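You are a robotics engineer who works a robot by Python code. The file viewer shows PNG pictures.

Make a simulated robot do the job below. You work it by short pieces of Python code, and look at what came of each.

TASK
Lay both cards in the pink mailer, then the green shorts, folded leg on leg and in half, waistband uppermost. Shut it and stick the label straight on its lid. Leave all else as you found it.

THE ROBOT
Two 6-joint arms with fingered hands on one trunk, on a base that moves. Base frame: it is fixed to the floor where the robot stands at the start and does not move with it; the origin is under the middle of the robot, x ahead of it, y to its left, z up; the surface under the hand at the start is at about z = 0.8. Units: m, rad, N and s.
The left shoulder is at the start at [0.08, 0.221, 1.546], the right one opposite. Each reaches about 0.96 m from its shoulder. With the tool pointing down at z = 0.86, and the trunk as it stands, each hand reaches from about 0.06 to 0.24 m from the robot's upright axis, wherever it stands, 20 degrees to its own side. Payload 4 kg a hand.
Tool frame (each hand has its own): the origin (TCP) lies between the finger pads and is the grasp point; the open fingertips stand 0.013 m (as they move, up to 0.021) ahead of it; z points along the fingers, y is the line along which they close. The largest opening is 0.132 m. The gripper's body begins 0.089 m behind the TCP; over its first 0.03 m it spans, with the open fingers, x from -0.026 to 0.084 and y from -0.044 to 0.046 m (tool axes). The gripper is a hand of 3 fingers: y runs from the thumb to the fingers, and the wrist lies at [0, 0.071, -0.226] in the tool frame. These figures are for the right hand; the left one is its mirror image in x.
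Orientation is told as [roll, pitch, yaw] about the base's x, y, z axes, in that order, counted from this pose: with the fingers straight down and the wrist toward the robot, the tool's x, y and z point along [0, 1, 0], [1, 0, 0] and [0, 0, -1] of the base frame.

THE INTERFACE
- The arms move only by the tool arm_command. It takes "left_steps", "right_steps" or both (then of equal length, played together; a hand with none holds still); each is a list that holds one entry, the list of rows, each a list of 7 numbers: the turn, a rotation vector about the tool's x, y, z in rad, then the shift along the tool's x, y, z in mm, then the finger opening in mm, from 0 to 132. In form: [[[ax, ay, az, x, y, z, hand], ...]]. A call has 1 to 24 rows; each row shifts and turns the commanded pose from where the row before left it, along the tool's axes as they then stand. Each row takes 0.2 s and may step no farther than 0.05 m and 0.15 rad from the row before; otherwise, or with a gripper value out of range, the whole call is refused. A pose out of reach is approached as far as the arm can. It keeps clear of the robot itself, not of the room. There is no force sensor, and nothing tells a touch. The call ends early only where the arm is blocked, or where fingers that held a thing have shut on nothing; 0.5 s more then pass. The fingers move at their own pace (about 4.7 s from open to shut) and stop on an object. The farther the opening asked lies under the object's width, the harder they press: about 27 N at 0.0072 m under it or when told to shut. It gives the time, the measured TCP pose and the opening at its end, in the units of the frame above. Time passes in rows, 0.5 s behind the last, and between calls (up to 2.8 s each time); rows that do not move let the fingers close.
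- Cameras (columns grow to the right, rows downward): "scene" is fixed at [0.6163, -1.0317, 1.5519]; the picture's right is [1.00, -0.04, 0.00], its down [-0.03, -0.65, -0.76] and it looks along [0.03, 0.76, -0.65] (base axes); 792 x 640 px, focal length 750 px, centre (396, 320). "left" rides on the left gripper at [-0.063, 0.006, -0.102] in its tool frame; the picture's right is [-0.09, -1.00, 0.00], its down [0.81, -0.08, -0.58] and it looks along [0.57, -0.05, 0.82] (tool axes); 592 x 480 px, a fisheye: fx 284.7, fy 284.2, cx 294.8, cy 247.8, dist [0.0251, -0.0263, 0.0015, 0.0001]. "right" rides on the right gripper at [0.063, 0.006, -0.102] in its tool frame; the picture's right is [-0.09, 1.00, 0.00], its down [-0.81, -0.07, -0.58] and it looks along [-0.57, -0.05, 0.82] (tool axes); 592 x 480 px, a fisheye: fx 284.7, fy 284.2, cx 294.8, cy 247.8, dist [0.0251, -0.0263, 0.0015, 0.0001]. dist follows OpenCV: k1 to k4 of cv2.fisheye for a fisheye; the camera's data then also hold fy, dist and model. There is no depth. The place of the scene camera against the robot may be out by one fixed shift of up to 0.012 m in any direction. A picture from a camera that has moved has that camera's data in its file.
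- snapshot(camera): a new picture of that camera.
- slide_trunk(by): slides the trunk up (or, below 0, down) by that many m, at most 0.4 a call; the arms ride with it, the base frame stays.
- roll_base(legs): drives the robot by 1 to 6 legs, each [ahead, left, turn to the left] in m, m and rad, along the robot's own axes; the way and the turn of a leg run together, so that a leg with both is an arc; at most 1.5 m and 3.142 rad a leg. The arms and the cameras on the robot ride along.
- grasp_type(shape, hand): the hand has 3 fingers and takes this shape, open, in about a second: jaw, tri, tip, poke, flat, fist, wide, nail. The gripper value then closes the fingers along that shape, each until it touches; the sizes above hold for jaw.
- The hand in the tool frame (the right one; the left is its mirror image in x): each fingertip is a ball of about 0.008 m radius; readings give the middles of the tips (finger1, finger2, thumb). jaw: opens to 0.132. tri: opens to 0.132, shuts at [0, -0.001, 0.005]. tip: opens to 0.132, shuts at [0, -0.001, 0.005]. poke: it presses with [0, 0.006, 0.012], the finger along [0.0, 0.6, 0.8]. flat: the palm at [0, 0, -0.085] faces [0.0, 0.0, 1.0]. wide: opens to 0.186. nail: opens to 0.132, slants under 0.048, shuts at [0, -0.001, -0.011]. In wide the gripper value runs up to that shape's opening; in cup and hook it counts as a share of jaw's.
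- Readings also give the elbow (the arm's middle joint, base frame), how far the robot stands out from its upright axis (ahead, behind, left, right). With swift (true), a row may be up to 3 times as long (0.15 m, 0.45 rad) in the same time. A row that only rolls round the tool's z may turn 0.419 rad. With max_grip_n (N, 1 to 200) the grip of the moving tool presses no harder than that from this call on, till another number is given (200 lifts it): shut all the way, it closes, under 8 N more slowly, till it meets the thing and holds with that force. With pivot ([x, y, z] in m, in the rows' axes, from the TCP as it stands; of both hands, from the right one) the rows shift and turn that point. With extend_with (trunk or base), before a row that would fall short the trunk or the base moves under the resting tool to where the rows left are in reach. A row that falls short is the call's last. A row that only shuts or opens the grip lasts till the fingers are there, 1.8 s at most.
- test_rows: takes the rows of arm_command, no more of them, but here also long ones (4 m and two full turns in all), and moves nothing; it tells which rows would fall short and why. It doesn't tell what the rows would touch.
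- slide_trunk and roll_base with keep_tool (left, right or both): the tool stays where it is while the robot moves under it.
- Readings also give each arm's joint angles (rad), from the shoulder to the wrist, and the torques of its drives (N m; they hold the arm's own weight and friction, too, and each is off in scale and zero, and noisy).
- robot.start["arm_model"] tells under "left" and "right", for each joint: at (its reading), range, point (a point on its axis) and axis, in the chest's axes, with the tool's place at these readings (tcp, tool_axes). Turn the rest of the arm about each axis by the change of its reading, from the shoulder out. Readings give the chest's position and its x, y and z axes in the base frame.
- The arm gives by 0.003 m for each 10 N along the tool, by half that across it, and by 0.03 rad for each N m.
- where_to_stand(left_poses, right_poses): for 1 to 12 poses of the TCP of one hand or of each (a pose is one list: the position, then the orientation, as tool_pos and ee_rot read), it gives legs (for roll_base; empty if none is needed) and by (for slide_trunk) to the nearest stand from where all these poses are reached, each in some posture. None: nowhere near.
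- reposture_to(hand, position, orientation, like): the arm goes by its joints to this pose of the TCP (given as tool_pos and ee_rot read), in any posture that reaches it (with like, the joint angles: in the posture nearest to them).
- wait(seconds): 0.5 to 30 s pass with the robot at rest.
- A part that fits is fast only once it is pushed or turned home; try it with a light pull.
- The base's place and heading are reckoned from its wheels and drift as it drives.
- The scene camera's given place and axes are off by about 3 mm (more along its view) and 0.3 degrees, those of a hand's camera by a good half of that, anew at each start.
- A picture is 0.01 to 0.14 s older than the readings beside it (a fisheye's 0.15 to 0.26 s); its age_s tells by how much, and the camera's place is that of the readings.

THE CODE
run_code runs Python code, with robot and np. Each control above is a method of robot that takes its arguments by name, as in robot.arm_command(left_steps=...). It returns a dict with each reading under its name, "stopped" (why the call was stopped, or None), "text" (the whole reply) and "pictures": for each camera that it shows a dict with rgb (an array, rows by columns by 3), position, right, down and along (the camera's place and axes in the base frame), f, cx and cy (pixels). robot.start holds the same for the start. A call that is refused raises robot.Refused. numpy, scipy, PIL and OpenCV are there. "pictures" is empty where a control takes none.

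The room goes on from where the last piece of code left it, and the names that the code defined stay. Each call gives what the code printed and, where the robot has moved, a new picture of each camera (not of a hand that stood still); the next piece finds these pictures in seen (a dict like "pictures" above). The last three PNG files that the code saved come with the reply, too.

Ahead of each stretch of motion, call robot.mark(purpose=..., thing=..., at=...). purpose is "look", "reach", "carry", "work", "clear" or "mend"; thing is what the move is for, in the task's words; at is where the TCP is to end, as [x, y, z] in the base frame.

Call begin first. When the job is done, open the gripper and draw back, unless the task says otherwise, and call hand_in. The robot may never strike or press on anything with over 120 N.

Request:
begin()

```text
The code runs in /workdir/runs/start0.
time: 0.0
left_tool_pos: [0.5691, 0.3989, 0.8988]
left_ee_rot: [0.0, 0.002, 0.0]
left_width: 0.1318
left_shape: jaw
left_fingertips: [[-0.0118, 0.0744, 0.0052], [0.0126, 0.0742, 0.0053], [-0.0002, -0.0753, 0.0037]]
left_joint angles: [0.309, 0.798, 0.0, 0.316, -0.201, -1.782, -0.283]
left_joint torques: [0.28, 21.9, 1.15, 7.09, -0.17, -0.33, -0.07]
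left_elbow: [0.361, 0.311, 1.311]
right_tool_pos: [0.3568, -0.5435, 0.8982]
right_ee_rot: [0.002, 0.0, 0.0]
right_width: 0.1318
right_shape: jaw
right_fingertips: [[0.0115, 0.0738, 0.0047], [-0.012, 0.0741, 0.0046], [-0.0003, -0.0749, 0.0043]]
right_joint angles: [0.752, 0.265, 0.0, 1.216, -0.497, -1.979, -0.836]
right_joint torques: [-0.7, 15.85, 0.74, 5.54, -0.22, -0.44, 0.07]
right_elbow: [0.178, -0.313, 1.194]
trunk travel left (down, up): [-0.798, 0.042]
robot x, y, heading: [-0.0034, 0.0005, 0.005]
stands out: [0.7, 0.29, 0.45, 0.6]
chest position: [0.0043, -0.0004, 1.5457]
chest axes: [[1.0, 0.0, -0.0028], [0.0, 1.0, 0.0002], [0.0028, -0.0002, 1.0]]
at 0 s; pictures: scene, right, left
```

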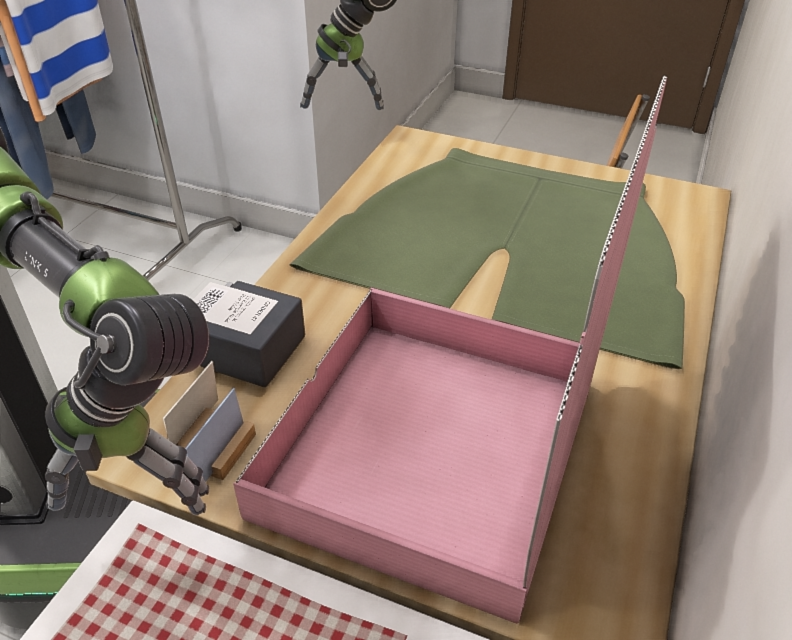

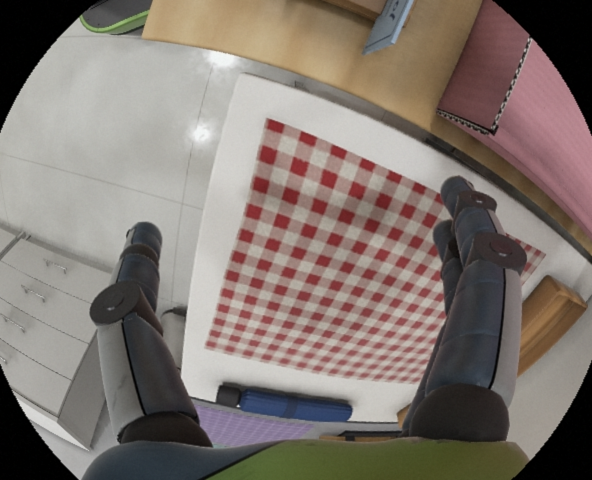

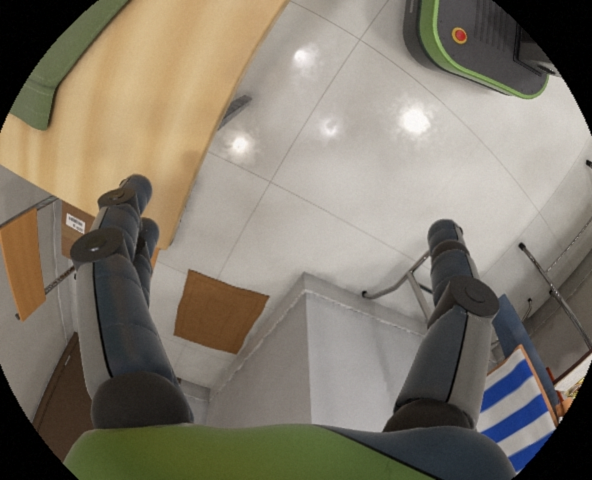

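```python
import numpy as np, cv2
from PIL import Image
s=robot.start
print(s.keys())
for k,v in s.items():
    if k not in('pictures','text'): print(k,v)
for c,p in s['pictures'].items():
    print(c,{k:(v if k!='rgb' else v.shape) for k,v in p.items()})
def crop(img,x0,y0,x1,y1,z,name):
    im=Image.fromarray(np.asarray(img).astype(np.uint8)).crop((x0,y0,x1,y1)).resize((int((x1-x0)*z),int((y1-y0)*z)),Image.LANCZOS)
    im.save(name)
sc=s['pictures']['scene']['rgb']
crop(sc,120,260,400,540,4,'a.png')
crop(sc,270,60,750,400,2.5,'b.png')
crop(sc,220,270,700,640,2.5,'c.png')
```

```text
dict_keys(['stopped', 'text', 'time', 'left_tool_pos', 'left_ee_rot', 'left_width', 'left_shape', 'left_fingertips', 'left_joint angles', 'left_joint torques', 'left_elbow', 'right_tool_pos', 'right_ee_rot', 'right_width', 'right_shape', 'right_fingertips', 'right_joint angles', 'right_joint torques', 'right_elbow', 'trunk travel left (down, up)', 'robot x, y, heading', 'stands out', 'chest position', 'chest axes', 'pictures', 'arm_model'])
stopped None
time 0.0
left_tool_pos [0.5691, 0.3989, 0.8988]
left_ee_rot [0.0, 0.002, 0.0]
left_width 0.1318
left_shape jaw
left_fingertips [[-0.0118, 0.0744, 0.0052], [0.0126, 0.0742, 0.0053], [-0.0002, -0.0753, 0.0037]]
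left_joint angles [0.309, 0.798, 0.0, 0.316, -0.201, -1.782, -0.283]
left_joint torques [0.28, 21.9, 1.15, 7.09, -0.17, -0.33, -0.07]
left_elbow [0.361, 0.311, 1.311]
right_tool_pos [0.3568, -0.5435, 0.8982]
right_ee_rot [0.002, 0.0, 0.0]
right_width 0.1318
right_shape jaw
right_fingertips [[0.0115, 0.0738, 0.0047], [-0.012, 0.0741, 0.0046], [-0.0003, -0.0749, 0.0043]]
right_joint angles [0.752, 0.265, 0.0, 1.216, -0.497, -1.979, -0.836]
right_joint torques [-0.7, 15.85, 0.74, 5.54, -0.22, -0.44, 0.07]
right_elbow [0.178, -0.313, 1.194]
trunk travel left (down, up) [-0.798, 0.042]
robot x, y, heading [-0.0034, 0.0005, 0.005]
stands out [0.7, 0.29, 0.45, 0.6]
chest position [0.0043, -0.0004, 1.5457]
chest axes [[1.0, 0.0, -0.0028], [0.0, 1.0, 0.0002], [0.0028, -0.0002, 1.0]]
arm_model {'left': {'at': [0.30962, 0.79744, 0.0, 0.31625, -0.20159, -1.78285, -0.28309], 'range': [[-1.8675, 1.8675], [-1.15192, 2.16421], [0.0, 0.0], [0.03491, 2.56563], [-2.86234, 2.86234], [-2.00713, 2.00713], [-3.00197, 3.00197]], 'point': [[0.0755, 0.2212, 0.1039], [0.0757, 0.2212, 0.0003], [0.1526, 0.2457, -0.0781], [0.3572, 0.311, -0.2337], [0.435, 0.3358, -0.3159], [0.6341, 0.3993, -0.418], [0.5893, 0.3993, -0.4718]], 'axis': [[-0.0028, 0.0002, 1.0], [0.3047, -0.9525, 0.0011], [0.0, 0.0, 0.0], [0.3047, -0.9525, 0.0011], [-0.8559, -0.2733, 0.4391], [0.2148, -0.9601, -0.1788], [0.64, 0.0001, 0.7684]], 'slides': [False, False, False, False, False, False, False], 'tcp': [0.5642, 0.3993, -0.6439], 'tool_axes': [[-0.0002, 1.0, 0.0001], [1.0, 0.0002, 0.0036], [0.0036, 0.0001, -1.0]]}, 'right': {'at': [0.75241, 0.26477, 0.0, 1.21597, -0.49759, -1.97903, -0.83636], 'range': [[-1.8675, 1.8675], [-1.15192, 2.16421], [0.0, 0.0], [0.03491, 2.56563], [-2.86234, 2.86234], [-2.00713, 2.00713], [-3.00197, 3.00197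]], 'point': [[0.0755, -0.2204, 0.104], [0.0757, -0.2204, 0.0004], [0.0975, -0.2406, -0.1081], [0.1751, -0.3126, -0.3513], [0.2523, -0.3848, -0.3987], [0.4214, -0.5431, -0.4191], [0.3767, -0.5431, -0.473]], 'axis': [[0.0028, -0.0002, -1.0], [-0.6834, -0.73, -0.0017], [0.0, 0.0, 0.0], [-0.6834, -0.73, -0.0017], [0.7273, -0.6807, -0.0878], [-0.5705, -0.6707, 0.474], [-0.6389, -0.0001, -0.7693]], 'slides': [False, False, False, False, False, False, False], 'tcp': [0.3519, -0.5431, -0.6451], 'tool_axes': [[-0.0007, 1.0, 0.0004], [1.0, 0.0007, 0.005], [0.005, 0.0004, -1.0]]}}
scene {'position': array([ 0.6163, -1.0317,  1.5519]), 'right': array([ 0.999 , -0.0446,  0.    ]), 'down': array([-0.0292, -0.654 , -0.7559]), 'along': array([ 0.0337,  0.7552, -0.6547]), 'f': 750.1, 'cx': 396.0, 'cy': 320.0, 'age_s': 0.119, 'rgb': (640, 792, 3)}
right {'position': array([ 0.3622, -0.4817,  1.0008]), 'right': array([ 9.957e-01, -9.290e-02, -2.000e-04]), 'down': array([-0.0759, -0.8145,  0.5751]), 'along': array([-0.0536, -0.5726, -0.8181]), 'f': 284.7, 'cx': 294.8, 'cy': 247.8, 'fy': 284.2, 'dist': array([ 0.0251, -0.0263,  0.0015,  0.0001]), 'model': 'fisheye', 'age_s': 0.238, 'rgb': (480, 592, 3)}
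left {'position': array([0.5753, 0.3355, 1.0019]), 'right': array([-0.9958, -0.0919,  0.0018]), 'down': array([-0.0742,  0.8148,  0.575 ]), 'along': array([-0.0542,  0.5724, -0.8182]), 'f': 284.7, 'cx': 294.8, 'cy': 247.8, 'fy': 284.2, 'dist': array([ 0.0251, -0.0263,  0.0015,  0.0001]), 'model': 'fisheye', 'age_s': 0.242, 'rgb': (480, 592, 3)}
at 0 s; pictures: a.png, b.png, c.png
```

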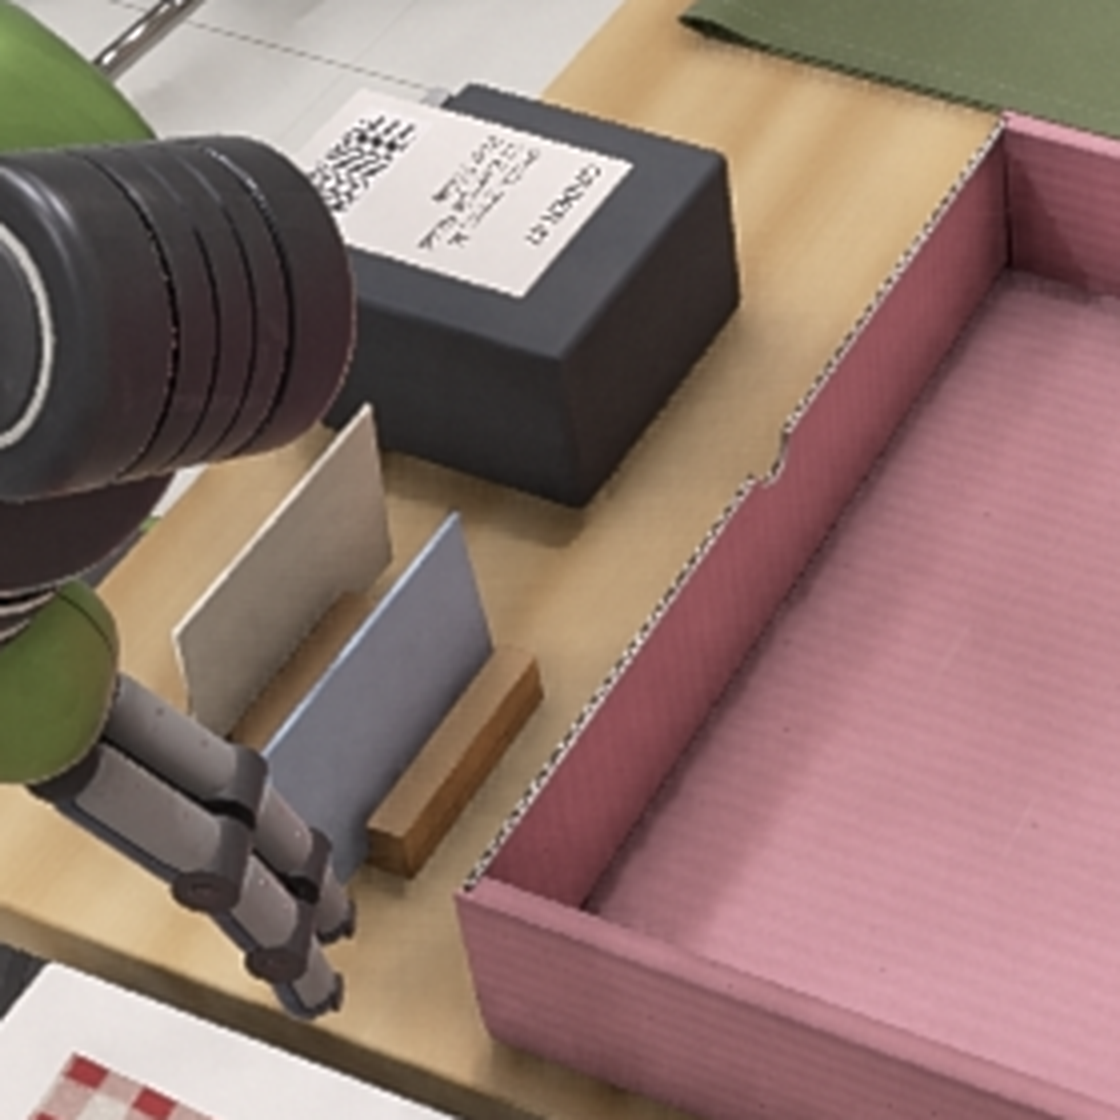

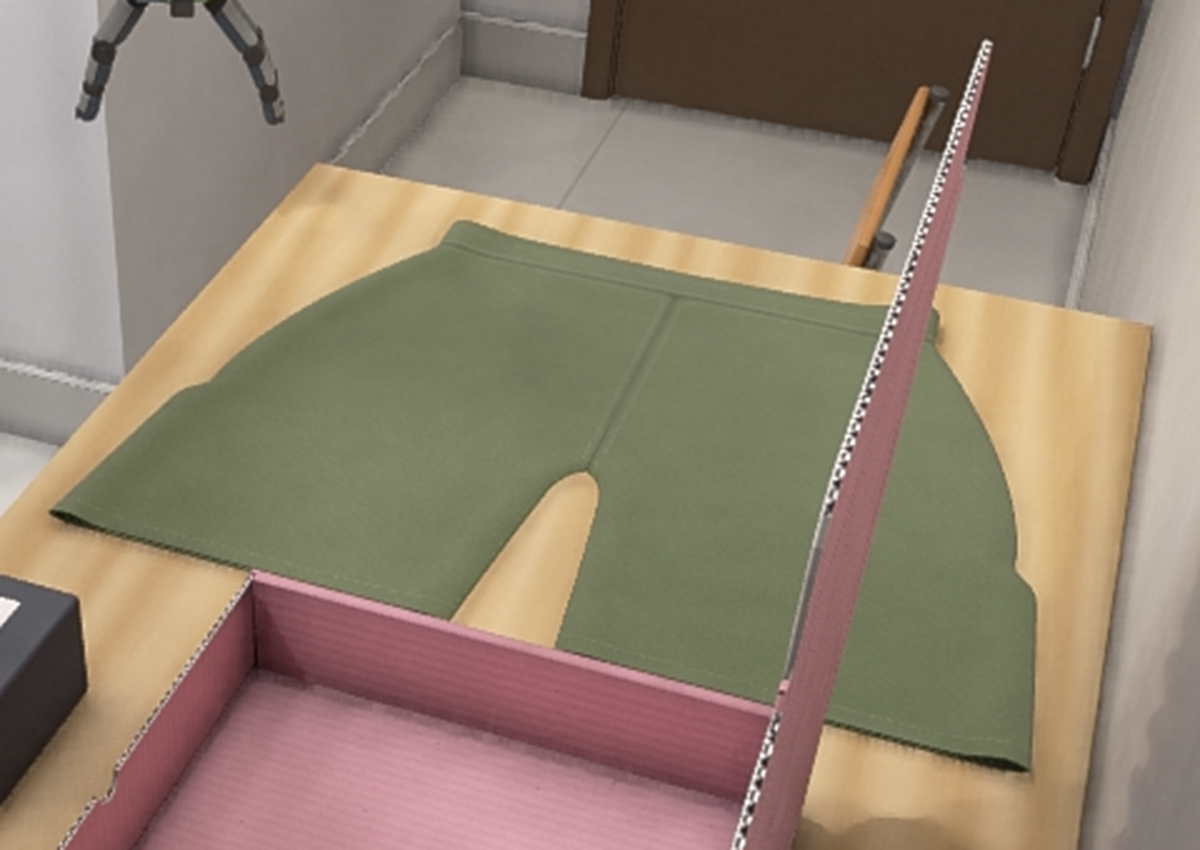

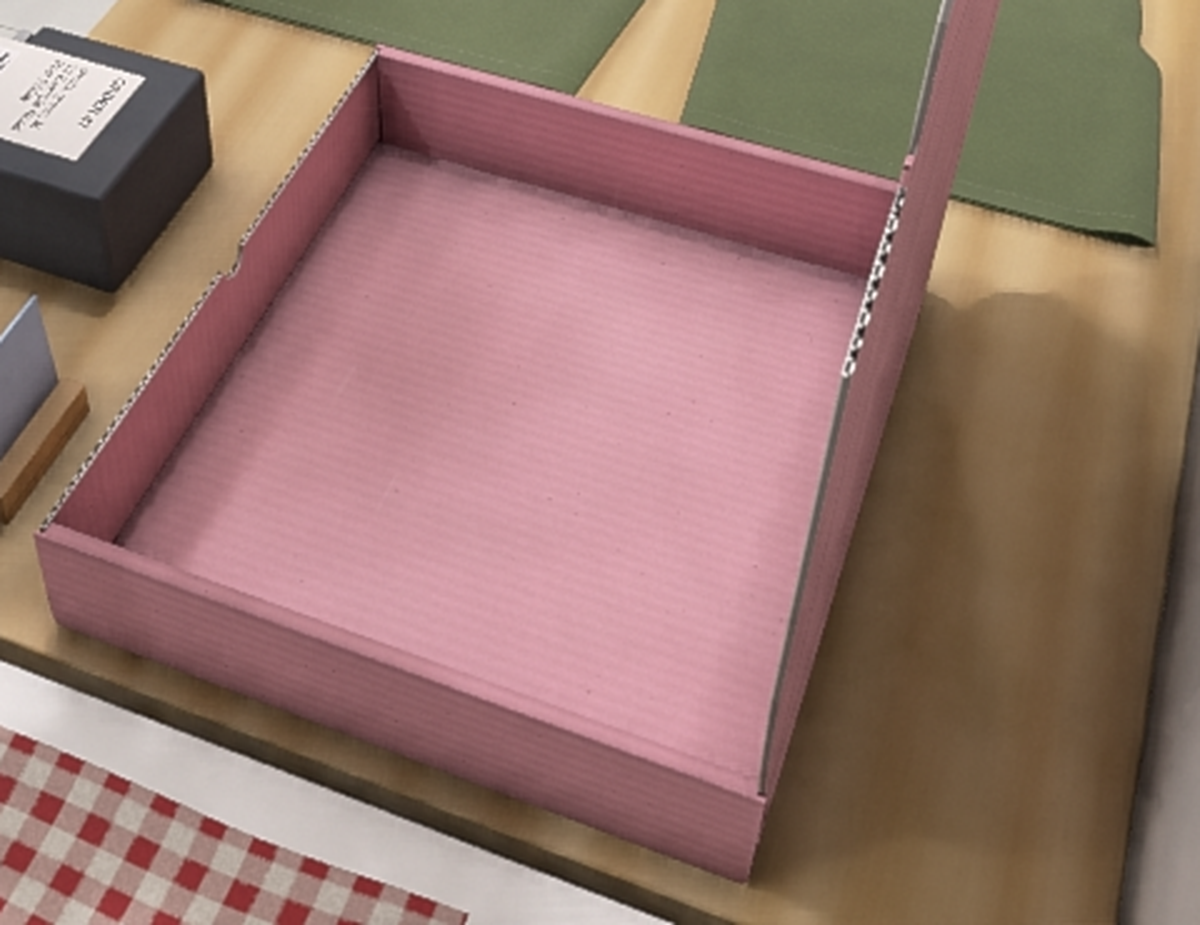

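```python
from scipy.spatial.transform import Rotation as Rot
np.set_printoptions(precision=4,suppress=True,linewidth=150)
def ray(p,u,v):
    if p.get('model')=='fisheye':
        K=np.array([[p['f'],0,p['cx']],[0,p['fy'],p['cy']],[0,0,1]])
        x=(u-p['cx'])/p['f']; y=(v-p['cy'])/p['fy']; rd=np.hypot(x,y); k=p['dist']
        th=rd
        for _ in range(30):
            f=th*(1+k[0]*th**2+k[1]*th**4+k[2]*th**6+k[3]*th**8)-rd
            df=1+3*k[0]*th**2+5*k[1]*th**4+7*k[2]*th**6+9*k[3]*th**8
            th-=f/df
        s=np.sin(th)/rd if rd>1e-9 else 1
        d=x*s*p['right']+y*s*p['down']+np.cos(th)*p['along']
    else:
        d=(u-p['cx'])/p['f']*p['right']+(v-p['cy'])/p['f']*p['down']+p['along']
    return np.array(p['position'],float),d/np.linalg.norm(d)
def proj(p,X):
    d=np.asarray(X,float)-p['position']; x,y,z=d@p['right'],d@p['down'],d@p['along']
    if p.get('model')=='fisheye':
        r=np.hypot(x,y); th=np.arctan2(r,z); k=p['dist']
        rd=th*(1+k[0]*th**2+k[1]*th**4+k[2]*th**6+k[3]*th**8)
        return np.array([p['cx']+p['f']*rd*x/r,p['cy']+p['fy']*rd*y/r])
    return np.array([p['cx']+p['f']*x/z,p['cy']+p['f']*y/z])
def onz(p,u,v,z):
    o,d=ray(p,u,v); return o+d*(z-o[2])/d[2]
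def tri(*obs):
    A=np.zeros((3,3));b=np.zeros(3);R=[]
    for p,u,v in obs:
        o,d=ray(p,u,v);M=np.eye(3)-np.outer(d,d);A+=M;b+=M@o;R.append((o,M))
    X=np.linalg.solve(A,b)
    return X,[round(float(np.linalg.norm(M@(X-o))),4) for o,M in R]
def gcrop(img,x0,y0,x1,y1,z,name,step=10,pts=None):
    im=cv2.resize(np.asarray(img)[y0:y1,x0:x1].astype(np.uint8),None,fx=z,fy=z,interpolation=cv2.INTER_CUBIC)
    for x in range((x0+step-1)//step*step,x1,step):
        X=int((x-x0+.5)*z); cv2.line(im,(X,0),(X,8),(255,255,0),1)
        if x%(2*step)==0: cv2.putText(im,str(x),(X-12,20),0,.4,(255,255,0),1)
    for y in range((y0+step-1)//step*step,y1,step):
        Y=int((y-y0+.5)*z); cv2.line(im,(0,Y),(8,Y),(255,255,0),1)
        if y%(2*step)==0: cv2.putText(im,str(y),(10,Y+4),0,.4,(255,255,0),1)
    for q in (pts or []):
        cv2.circle(im,(int((q[0]-x0+.5)*z),int((q[1]-y0+.5)*z)),4,(255,0,0),1)
    Image.fromarray(im).save(name)
P0=s['pictures'];S0,R0,L0=P0['scene'],P0['right'],P0['left']
gcrop(R0['rgb'],330,0,592,200,4,'a.png')
gcrop(L0['rgb'],0,0,300,300,3.5,'b.png')
gcrop(S0['rgb'],60,400,330,580,4,'c.png')
print(tri((S0,397,126),(L0,163,249)))
print(tri((S0,236,483),(R0,494,133)))
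print(tri((S0,87,474),(R0,142,38)))
print(tri((S0,140,524),(R0,267,119)))
```

```text
(array([0.6868, 0.4932, 0.7945]), [0.0003, 0.0003])
(array([ 0.463 , -0.5107,  0.8698]), [0.0026, 0.0026])
(array([ 0.2551, -0.4308,  0.791 ]), [0.0006, 0.0006])
(array([ 0.34  , -0.5125,  0.798 ]), [0.0001, 0.0001])
at 0 s; pictures: a.png, b.png, c.png
```

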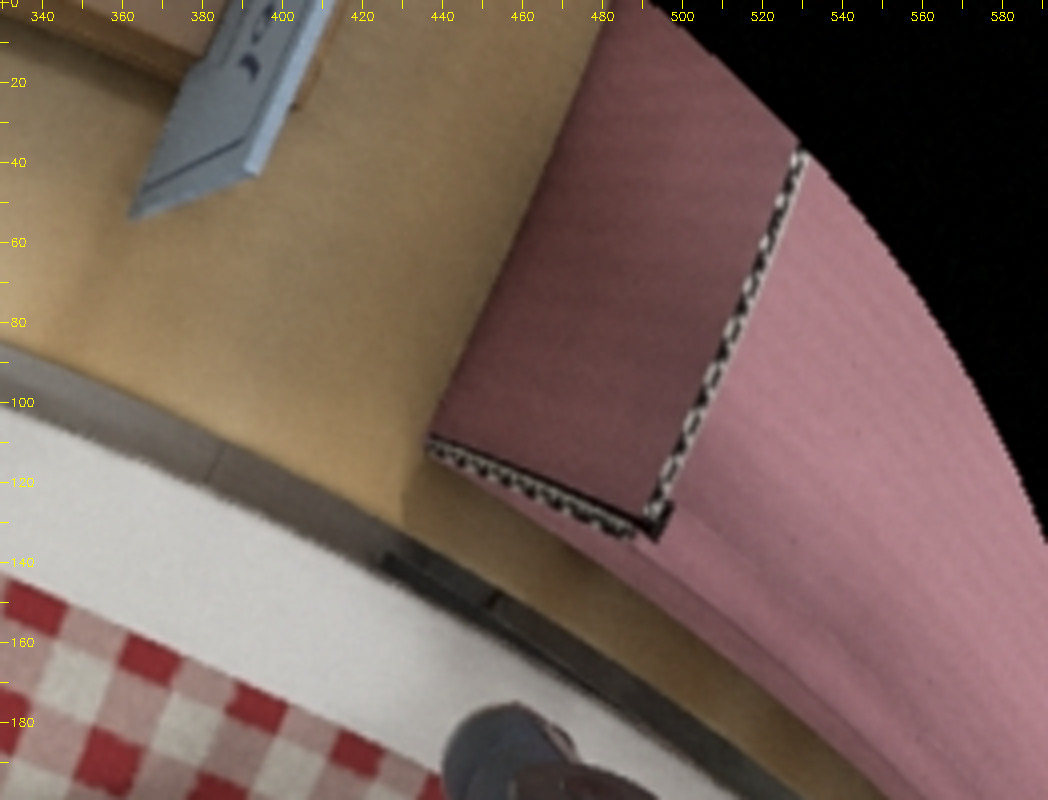

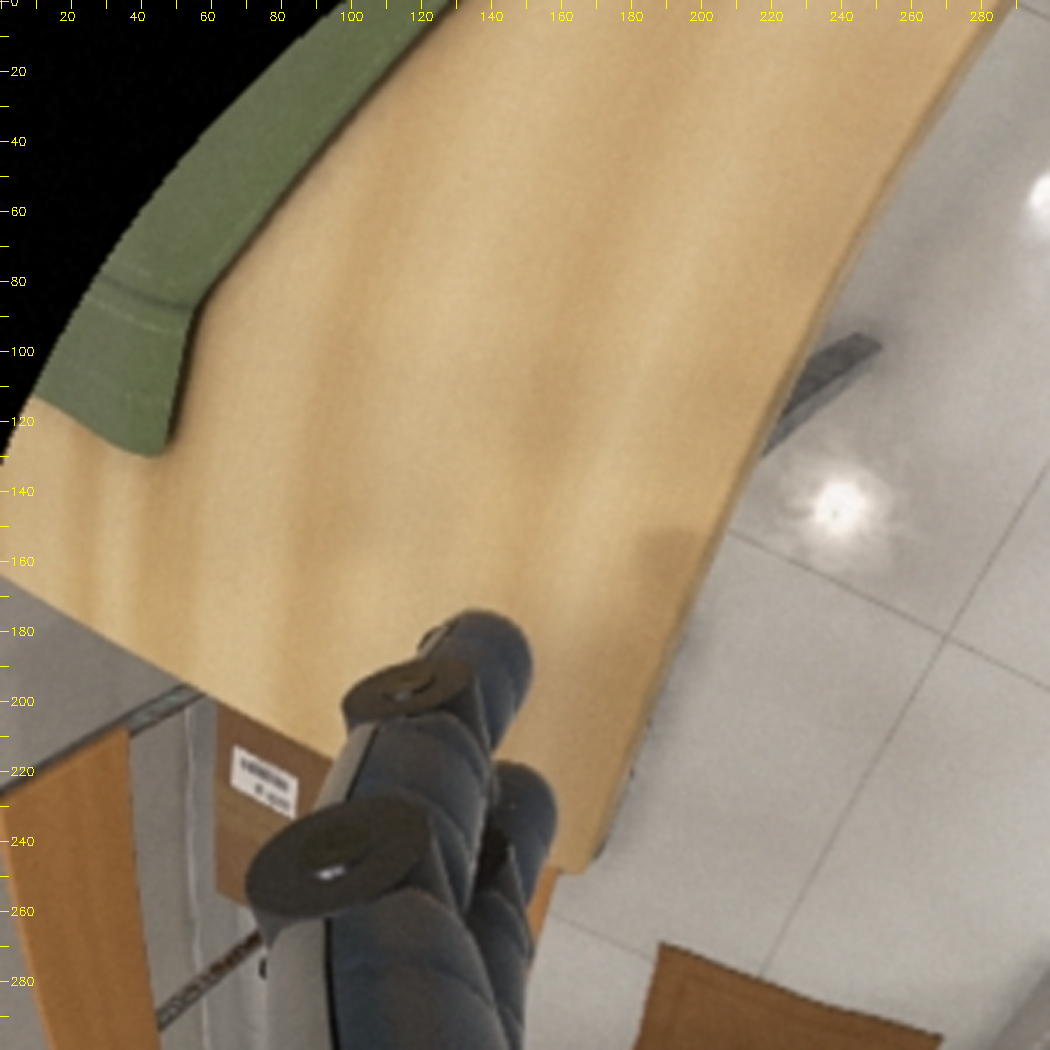

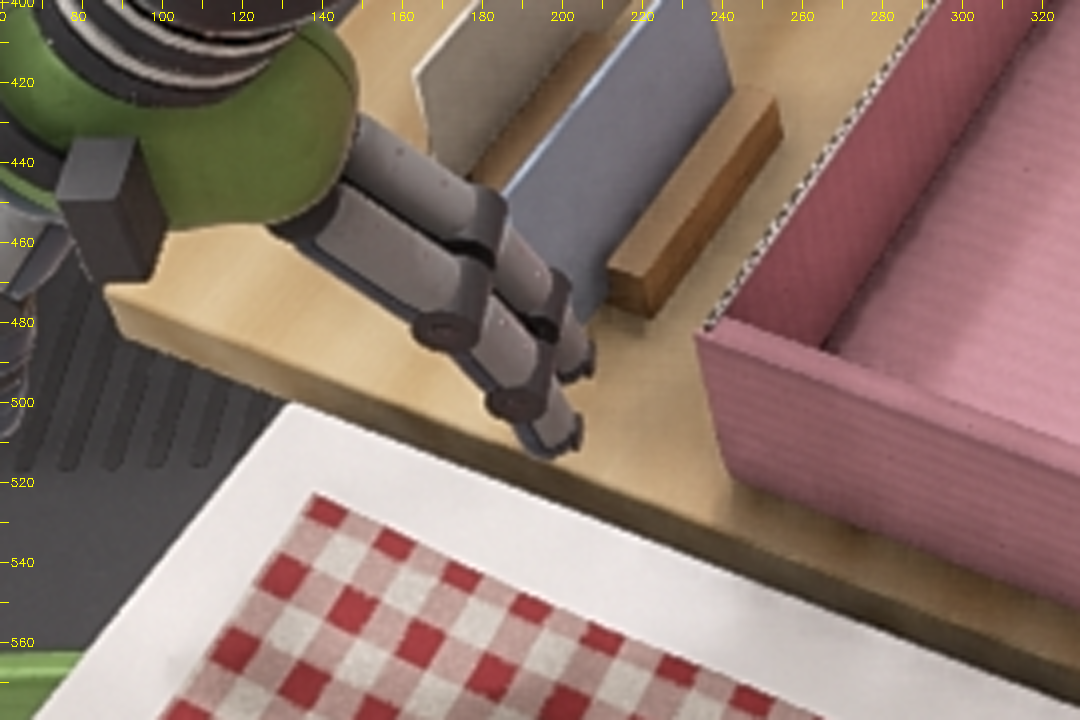

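```python
R00=np.array([[0,1,0],[1,0,0],[0,0,-1.]]).T
def Rof(rpy): return Rot.from_euler('xyz',rpy).as_matrix()@R00
def tips(st,h):
    R=Rof(st[h+'_ee_rot']);return [np.array(st[h+'_tool_pos'])+R@np.array(t) for t in st[h+'_fingertips']]
pl=[proj(S0,t) for t in tips(s,'left')];pr=[proj(S0,t) for t in tips(s,'right')]
print(pl,pr)
gcrop(S0['rgb'],280,40,400,130,8,'a.png',pts=pl)
gcrop(S0['rgb'],30,440,230,540,6,'b.png',pts=pr)
Z=0.797
for n,(u,v) in dict(tabFL=(397,126),tabFR=(731,190),tabNL=(87,472),hemL=(291,265),hemR=(682,367),wL=(455,149),wR=(646,187),crotch=(505,249),inL=(451,308),inR=(493,320),hipL=(345,215),hipR=(684,296),
   boxbot_NL=(243,519),boxbot_NR=(519,622),floorFL=(373,328),blk1=(265,386),blk2=(305,336),rack1=(222,479),rack2=(255,433)).items():
    print(n,onz(S0,u,v,Z))
for zt in (0.86,0.865,0.87):
  print(zt,[onz(S0,u,v,zt) for u,v in [(235,484),(371,289),(580,343),(526,589)]])
```

```text
[array([377.9813, 104.9863]), array([377.5652,  99.7731]), array([303.2693, 103.0697])] [array([201.6854, 484.8388]), array([198.5717, 503.2241]), array([ 57.2843, 499.0119])]
tabFL [0.6863 0.4878 0.797 ]
tabFR [1.3153 0.1916 0.797 ]
tabNL [ 0.2577 -0.4327  0.797 ]
hemL [ 0.4853 -0.0121  0.797 ]
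hemR [ 1.0601 -0.282   0.797 ]
wL [0.8024 0.378  0.797 ]
wR [1.1554 0.2098 0.797 ]
crotch [0.8514 0.0177 0.797 ]
inL [ 0.7425 -0.1361  0.797 ]
inR [ 0.8041 -0.1676  0.797 ]
hipL [0.5749 0.137  0.797 ]
hipR [ 1.117 -0.123  0.797]
boxbot_NL [ 0.4593 -0.5102  0.797 ]
boxbot_NR [ 0.7625 -0.6503  0.797 ]
floorFL [ 0.6194 -0.1779  0.797 ]
blk1 [ 0.4663 -0.2933  0.797 ]
blk2 [ 0.5171 -0.1915  0.797 ]
rack1 [ 0.4271 -0.451   0.797 ]
rack2 [ 0.4606 -0.3785  0.797 ]
0.86 [array([ 0.4584, -0.507 ,  0.86  ]), array([ 0.6181, -0.162 ,  0.86  ]), array([ 0.8999, -0.2925,  0.86  ]), array([ 0.7631, -0.6483,  0.86  ])]
0.865 [array([ 0.4596, -0.5108,  0.865 ]), array([ 0.6181, -0.1682,  0.865 ]), array([ 0.8979, -0.2979,  0.865 ]), array([ 0.762 , -0.6511,  0.865 ])]
0.87 [array([ 0.4607, -0.5146,  0.87  ]), array([ 0.6181, -0.1745,  0.87  ]), array([ 0.8958, -0.3032,  0.87  ]), array([ 0.7609, -0.6539,  0.87  ])]
at 0 s; pictures: a.png, b.png
```

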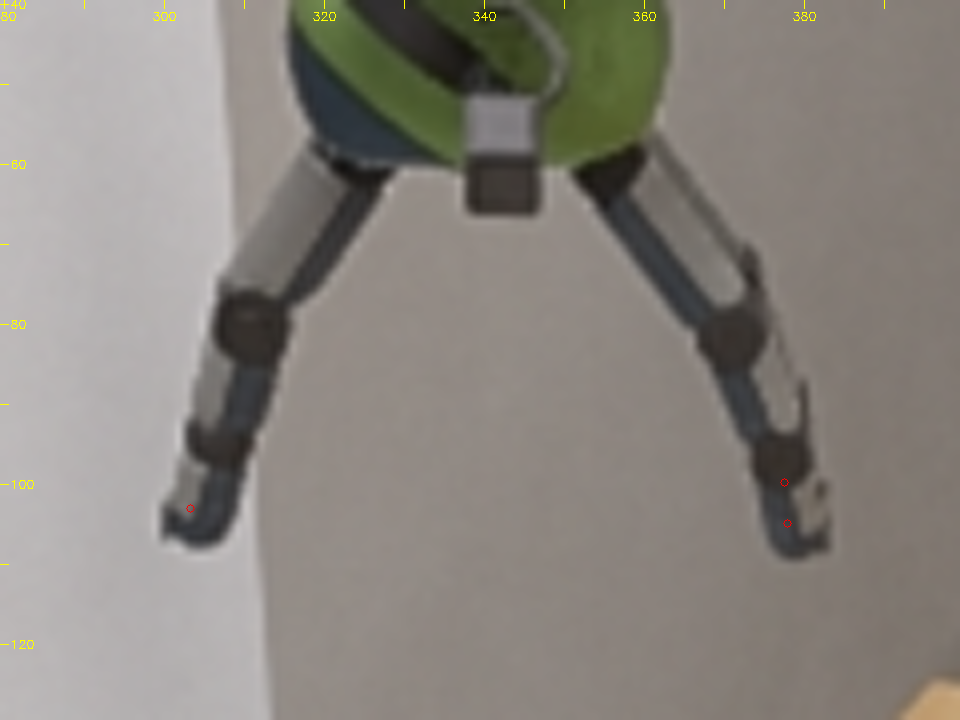

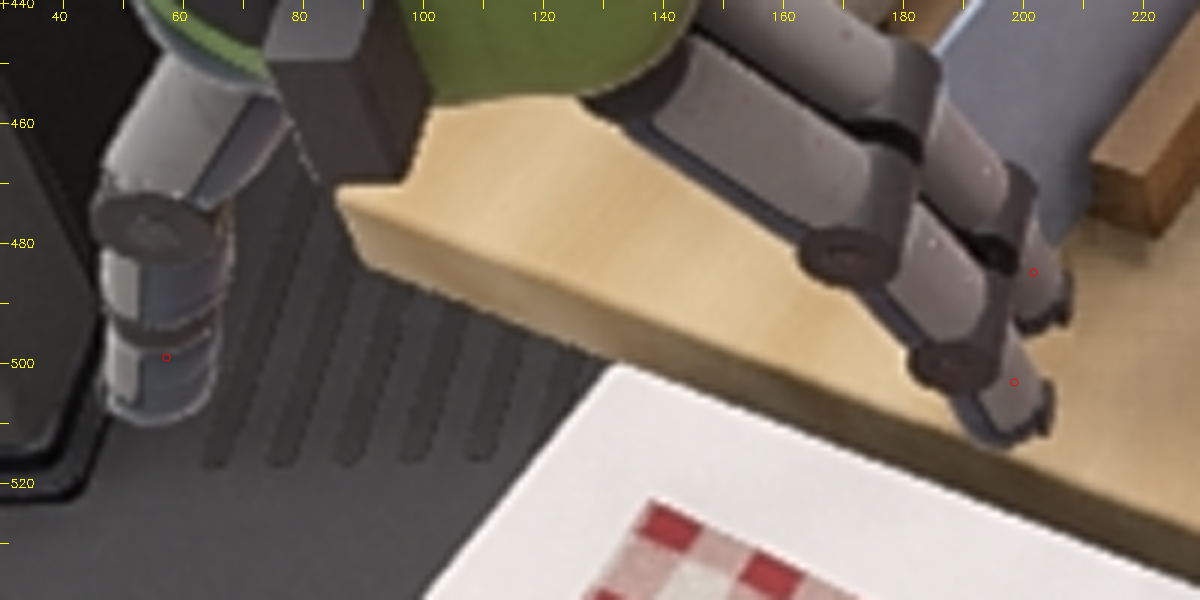

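```python
TH=np.radians(-25.0)
RT=Rot.from_euler('z',TH).as_matrix()   # table axes (a ahead,b left) in base frame
def T(p): return RT.T@np.asarray(p,float)
def B(p): return RT@np.asarray(p,float)
AM=s['arm_model']
def fk_chest(h,q,full=False):
    m=AM[h];R=np.eye(3);t=np.zeros(3);pts=[];axs=[]
    for i in range(7):
        ax=np.array(m['axis'][i]);p=np.array(m['point'][i])
        pts.append(R@p+t);n=np.linalg.norm(ax)
        if n<.1: axs.append(np.zeros(3));continue
        ax=ax/n;axs.append(R@ax)
        Ri=Rot.from_rotvec(ax*(q[i]-m['at'][i])).as_matrix()
        t=t+R@(p-Ri@p);R=R@Ri
    Rt=R@np.array(m['tool_axes']).T;pt=R@np.array(m['tcp'])+t
    return (pt,Rt,np.array(pts),np.array(axs)) if full else (pt,Rt)
IDX=[0,1,3,4,5,6]
def ik_chest(h,p,R,q0,it=60,lim=True):
    q=np.array(q0,float);rg=np.array(AM[h]['range'])
    for _ in range(it):
        pt,Rt,pts,axs=fk_chest(h,q,True)
        e=np.r_[p-pt,0.3*Rot.from_matrix(R@Rt.T).as_rotvec()]
        if np.linalg.norm(e)<2e-4: break
        J=np.array([np.r_[np.cross(axs[i],pt-pts[i]),0.3*axs[i]] for i in IDX]).T
        dq=J.T@np.linalg.solve(J@J.T+1e-4*np.eye(6),e)
        dq*=min(1,0.4/np.abs(dq).max())
        q[IDX]+=dq
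        if lim: q=np.clip(q,rg[:,0],rg[:,1])
    return q,np.linalg.norm(e)
for h in('left','right'):
    C=np.array(s['chest axes']).T
    p,R=fk_chest(h,s[h+'_joint angles']);print(h,C@p+s['chest position'],s[h+'_tool_pos'])
# base footprint
for z in(0.15,0.2,0.25,0.3,0.35):
    print(z,'Lside',onz(L0,480,80,z),'Lfront',onz(L0,419,20,z),'Lcorner',onz(L0,430,52,z),'Lrear',onz(L0,535,95,z),'Rside',onz(S0,30,568,z),'Rcam',onz(R0,115,30,z))
for z in(0,0.03):print('foot',T(onz(L0,250,98,z)),T(onz(L0,220,125,z)))
print('wall corner',T(onz(S0,318,215,0)),'rack foot',T(onz(S0,238,230,0)),T(onz(S0,187,243,0.08)),T(onz(S0,150,275,0.05)))
print('wall base',T(onz(S0,700,175,0)),T(onz(S0,706,135,0)))
print('white table',T(onz(S0,134,501,0.798)),T(onz(S0,480,635,0.798)),T(onz(S0,25,638,0.798)),T(onz(R0,185,395,0.798)))
gcrop(S0['rgb'],540,60,700,260,5,'a.png');gcrop(S0['rgb'],510,240,650,440,5,'b.png');gcrop(S0['rgb'],150,270,320,490,5,'c.png')
```

```text
left [0.5673 0.3987 0.9005] [0.5691, 0.3989, 0.8988]
right [ 0.3547 -0.5433  0.8996] [0.3568, -0.5435, 0.8982]
0.15 Lside [-0.0087  0.2262  0.15  ] Lfront [0.2371 0.1012 0.15  ] Lcorner [0.188  0.1941 0.15  ] Lrear [-0.2785  0.1842  0.15  ] Rside [-0.1018 -0.1627  0.15  ] Rcam [-0.1682 -0.2087  0.15  ]
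0.2 Lside [0.0256 0.2326 0.2   ] Lfront [0.257  0.1149 0.2   ] Lcorner [0.2107 0.2024 0.2   ] Lrear [-0.2284  0.1931  0.2   ] Rside [-0.0762 -0.1937  0.2   ] Rcam [-0.137  -0.2248  0.2   ]
0.25 Lside [0.0599 0.239  0.25  ] Lfront [0.2768 0.1287 0.25  ] Lcorner [0.2334 0.2107 0.25  ] Lrear [-0.1783  0.202   0.25  ] Rside [-0.0506 -0.2247  0.25  ] Rcam [-0.1059 -0.2408  0.25  ]
0.3 Lside [0.0942 0.2454 0.3   ] Lfront [0.2967 0.1424 0.3   ] Lcorner [0.2562 0.219  0.3   ] Lrear [-0.1282  0.2109  0.3   ] Rside [-0.025  -0.2557  0.3   ] Rcam [-0.0747 -0.2569  0.3   ]
0.35 Lside [0.1284 0.2518 0.35  ] Lfront [0.3165 0.1562 0.35  ] Lcorner [0.2789 0.2273 0.35  ] Lrear [-0.0781  0.2197  0.35  ] Rside [ 0.0006 -0.2867  0.35  ] Rcam [-0.0435 -0.2729  0.35  ]
foot [0.4663 0.6955 0.    ] [0.5173 0.83   0.    ]
foot [0.4637 0.6911 0.03  ] [0.5132 0.8215 0.03  ]
wall corner [-0.1921  1.4281  0.    ] rack foot [-0.4178  1.2264  0.    ] [-0.4638  0.9945  0.08  ] [-0.5009  0.8284  0.05  ]
wall base [1.1095 2.2865 0.    ] [1.0997 2.6584 0.    ]
white table [ 0.4982 -0.2969  0.798 ] [ 0.9324 -0.2966  0.798 ] [ 0.4999 -0.4787  0.798 ] [ 0.5053 -0.7779  0.798 ]
at 0 s; pictures: a.png, b.png, c.png
```

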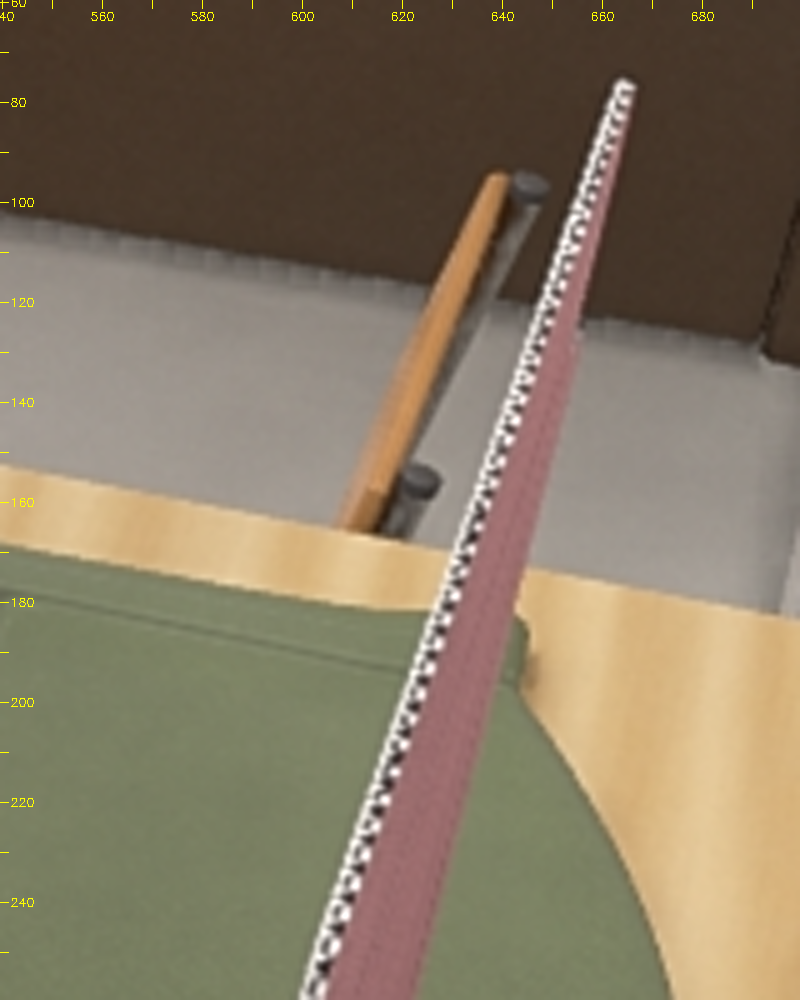

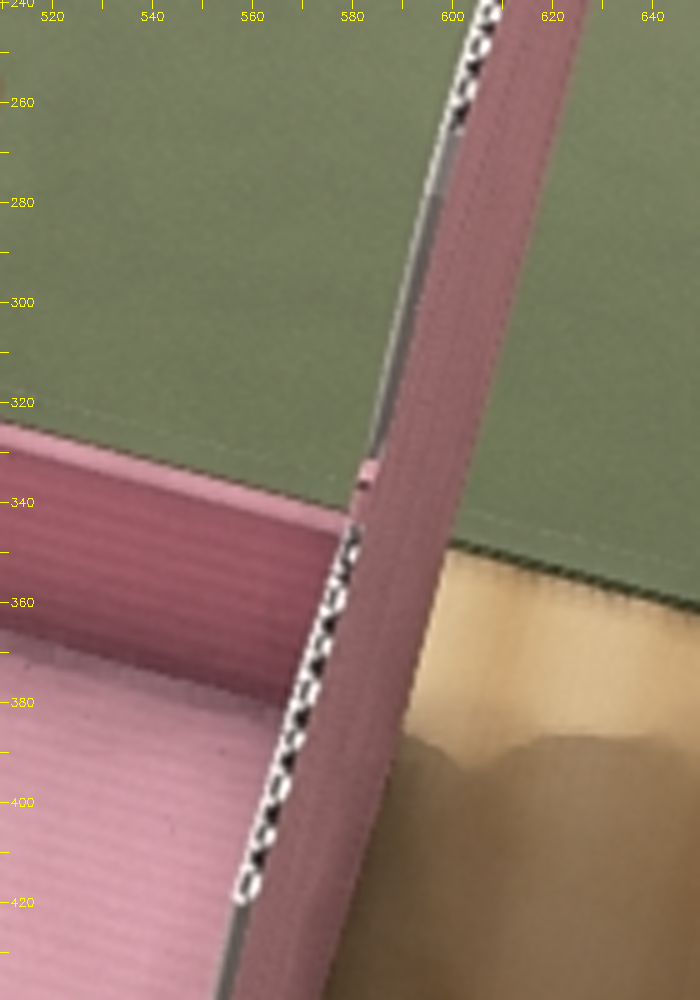

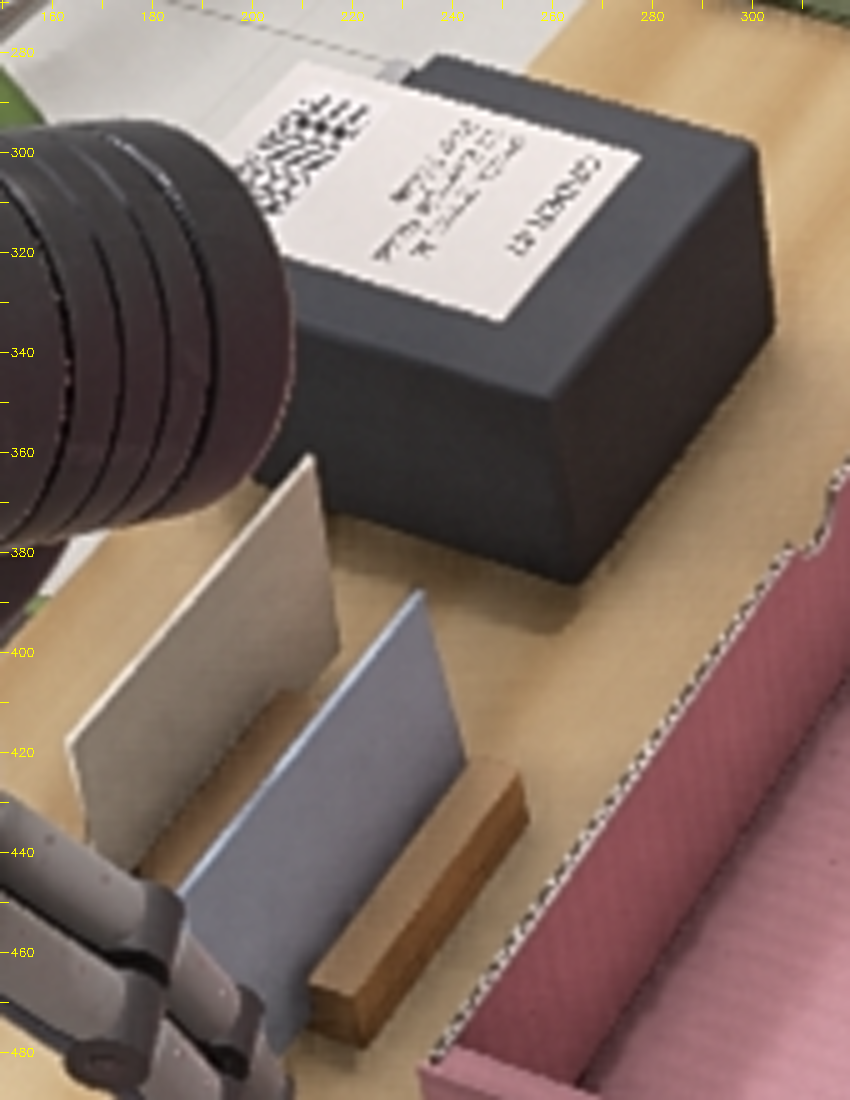

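```python
def onT(p,u,v,ax,val):
    o,d=ray(p,u,v);o=T(o);d=T(d);return o+d*(val-o[ax])/d[ax]
for uv in[(526,589),(558,420),(580,346),(584,333),(596,279),(601,266)]: print('near',uv,onT(S0,*uv,1,-0.265))
for uv in[(665,77),(655,126),(643,172),(600,348),(590,385)]: print('far',uv,onT(S0,*uv,1,0.107))
print('blk bottom',onT(S0,264,386,2,.797),onT(S0,305,334,2,.797),onT(S0,200,365,2,.797))
print('blk top',onT(S0,260,349,1,onT(S0,264,386,2,.797)[1]),onT(S0,301,298,1,onT(S0,305,334,2,.797)[1]))
for z in(.86,.865):print('label',[onT(S0,*uv,2,z) for uv in[(210,282),(278,300),(250,334),(237,280),(228,282)]])
print('rack',onT(S0,222,479,2,.797),onT(S0,255,433,2,.797),onT(S0,211,476,2,.797),onT(S0,221,470,1,onT(S0,222,479,2,.797)[1]))
for a in (.56,.565,.57):print('blue',a,onT(S0,233,388,0,a),onT(S0,186,448,0,a),onT(S0,204,481,0,a),onT(R0,393,42,0,a),onT(R0,362,53,0,a))
for a in (.52,.525,.53):print('cream',a,onT(S0,211,360.5,0,a),onT(S0,163,418,0,a),onT(S0,217.5,400,0,a))
print('box', [onT(S0,*uv,2,.865) for uv in [(235,484),(371,289),(580,343),(526,589),(312,378)]])
```

```text
near (526, 589) [ 0.9656 -0.265   0.8598]
near (558, 420) [ 0.962  -0.265   1.1102]
near (580, 346) [ 0.9663 -0.265   1.1904]
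near (584, 333) [ 0.9671 -0.265   1.203 ]
near (596, 279) [ 0.9671 -0.265   1.2505]
near (601, 266) [ 0.9684 -0.265   1.2615]
far (665, 77) [0.9657 0.107  1.2414]
far (655, 126) [0.9675 0.107  1.1883]
far (643, 172) [0.9668 0.107  1.1332]
far (600, 348) [0.9666 0.107  0.8675]
far (590, 385) [0.9653 0.107  0.7963]
blk bottom [ 0.5452 -0.0693  0.797 ] [0.5475 0.049  0.797 ] [ 0.4391 -0.0679  0.797 ]
blk top [ 0.5486 -0.0693  0.8689] [0.5472 0.049  0.8668]
label [array([0.3991, 0.0378, 0.86  ]), array([0.5141, 0.0394, 0.86  ]), array([ 0.5147, -0.0403,  0.86  ]), array([0.4339, 0.0575, 0.86  ]), array([0.424 , 0.0481, 0.86  ])]
label [array([0.4034, 0.0327, 0.865 ]), array([0.5175, 0.0342, 0.865 ]), array([ 0.5182, -0.0449,  0.865 ]), array([0.438 , 0.0522, 0.865 ]), array([0.4282, 0.0429, 0.865 ])]
rack [ 0.5777 -0.2282  0.797 ] [ 0.5774 -0.1483  0.797 ] [ 0.5626 -0.2295  0.797 ] [ 0.5796 -0.2282  0.8157]
blue 0.56 [ 0.56   -0.1524  0.8786] [ 0.56   -0.2539  0.8771] [ 0.56   -0.2404  0.799 ] [ 0.56   -0.2581  0.8933] [ 0.56   -0.2601  0.8449]
blue 0.565 [ 0.565  -0.1584  0.8864] [ 0.565  -0.2588  0.8849] [ 0.565  -0.2454  0.8077] [ 0.565  -0.2536  0.8742] [ 0.565  -0.256   0.8172]
blue 0.57 [ 0.57   -0.1644  0.8941] [ 0.57   -0.2636  0.8927] [ 0.57   -0.2504  0.8163] [ 0.57   -0.249   0.8551] [ 0.57   -0.2519  0.7895]
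cream 0.52 [ 0.52   -0.1351  0.8958] [ 0.52   -0.2367  0.8935] [ 0.52   -0.1395  0.8278]
cream 0.525 [ 0.525  -0.1408  0.9027] [ 0.525  -0.2413  0.9004] [ 0.525  -0.1452  0.8354]
cream 0.53 [ 0.53   -0.1465  0.9096] [ 0.53   -0.2459  0.9073] [ 0.53   -0.1508  0.843 ]
box [array([ 0.6324, -0.2687,  0.865 ]), array([0.6313, 0.1087, 0.865 ]), array([0.9396, 0.1095, 0.865 ]), array([ 0.9658, -0.2681,  0.865 ]), array([ 0.6355, -0.0879,  0.865 ])]
at 0 s; pictures: none, as the robot has not moved
```

```python
def unit(v): v=np.asarray(v,float);return v/np.linalg.norm(v)
def ori(yaw,tilt=0,side=0):
    """table-frame tool rotation. yaw: heading(deg) of tool y (thumb->fingers) with tool down; tilt>0 swings the fingers toward the thumb side (-y); side about tool y"""
    R=Rot.from_euler('z',yaw,degrees=True).as_matrix()@R00
    return R@Rot.from_euler('x',tilt,degrees=True).as_matrix()@Rot.from_euler('y',side,degrees=True).as_matrix()
def rpy(Rb): return Rot.from_matrix(Rb@R00.T).as_euler('xyz')
st=dict(s)
def chestT(stand=None):
    if stand is None: return T(st['chest position']),RT.T@np.array(st['chest axes']).T
    a,b,hd,z=stand
    Rc=Rot.from_euler('z',hd,degrees=True).as_matrix()
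    return np.array([a,b,z])+Rc@[0.007,0,0],Rc
rng=np.random.default_rng(0)
def ikT(h,p,R,q0,stand=None):
    c,Rc=chestT(stand);return ik_chest(h,Rc.T@(np.asarray(p,float)-c),Rc.T@R,q0)
def allik(h,p,R,stand=None,n=25):
    rg=np.array(AM[h]['range']);out=[]
    for i in range(n):
        q0=rng.uniform(rg[:,0],rg[:,1]);q0[[0,1,3]]=[0.2,0.5,1.0]
        q,e=ikT(h,p,R,q0,stand)
        if e<1e-3 and not any(np.abs(q-o).max()<.05 for o in out): out.append(q)
    return out
print(ori(0),ori(0,30))
for dz in(0,-.1,-.2):
  stand=(0,0,25,1.546+dz);print('dz',dz)
  for nm,p,R in[('grasp0',(.564,-.207,.868),ori(0)),('grasp180',(.564,-.207,.868),ori(180)),('lay0 down',(.72,-.15,.83),ori(0,-55)),('lay90 up',(.76,-.17,.83),ori(90,-55)),('lay-90 up',(.76,-.17,.84),ori(-90,45)),('lay180 up',(.76,-.17,.85),ori(180,-35))]:
    print(nm,R[:,2].round(2),[q.round(2) for q in allik('right',p,R,stand,12)])
r=robot.test_rows(right_steps=[[[0,0,0.4,50,0,0,100]]]);print(r['text'])
```

```text
[[ 0.  1.  0.]
 [ 1.  0.  0.]
 [ 0.  0. -1.]] [[ 0.     0.866 -0.5  ]
 [ 1.     0.     0.   ]
 [ 0.    -0.5   -0.866]]
dz 0
grasp0 [ 0.  0. -1.] []
grasp180 [ 0.  0. -1.] [array([ 0.57, -0.12,  0.  ,  1.58,  0.12, -0.77,  2.95])]
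lay0 down [ 0.82  0.   -0.57] [array([ 0.4 ,  0.19,  0.  ,  0.98, -0.01, -0.91,  0.04])]
lay90 up [ 0.    0.82 -0.57] []
lay-90 up [-0.    0.71 -0.71] []
lay180 up [-0.57  0.   -0.82] []
dz -0.1
grasp0 [ 0.  0. -1.] []
grasp180 [ 0.  0. -1.] [array([ 0.57, -0.14,  0.  ,  1.89,  0.09, -1.06,  2.99])]
lay0 down [ 0.82  0.   -0.57] [array([ 0.4 ,  0.08,  0.  ,  1.43, -0.01, -1.25,  0.04])]
lay90 up [ 0.    0.82 -0.57] []
lay-90 up [-0.    0.71 -0.71] []
lay180 up [-0.57  0.   -0.82] []
dz -0.2
grasp0 [ 0.  0. -1.] []
grasp180 [ 0.  0. -1.] []
lay0 down [ 0.82  0.   -0.57] [array([ 0.4 ,  0.07,  0.  ,  1.73, -0.01, -1.54,  0.03])]
lay90 up [ 0.    0.82 -0.57] [array([ 0.68,  0.71,  0.  ,  0.77,  0.25, -1.54, -1.83])]
lay-90 up [-0.    0.71 -0.71] []
lay180 up [-0.57  0.   -0.82] []
right hand would fall short: row 1 (row 1: joint 5 at its end (1 is at the shoulder); short by 0.042 m and 0.332 rad; no clear posture reaches the last pose from here; it does with the base 0.141 m ahead and 0.141 to the left; it does with the tool turned by [-0.105, -0.244, 0.0] rad about the base axes; with extend_with the robot looks for a place from which the rows are in reach)
right fingertips at the last pose, as now bent (base frame): [[0.429, -0.511, 0.894], [0.419, -0.533, 0.894], [0.287, -0.464, 0.895]]
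at 0 s; pictures: scene
```

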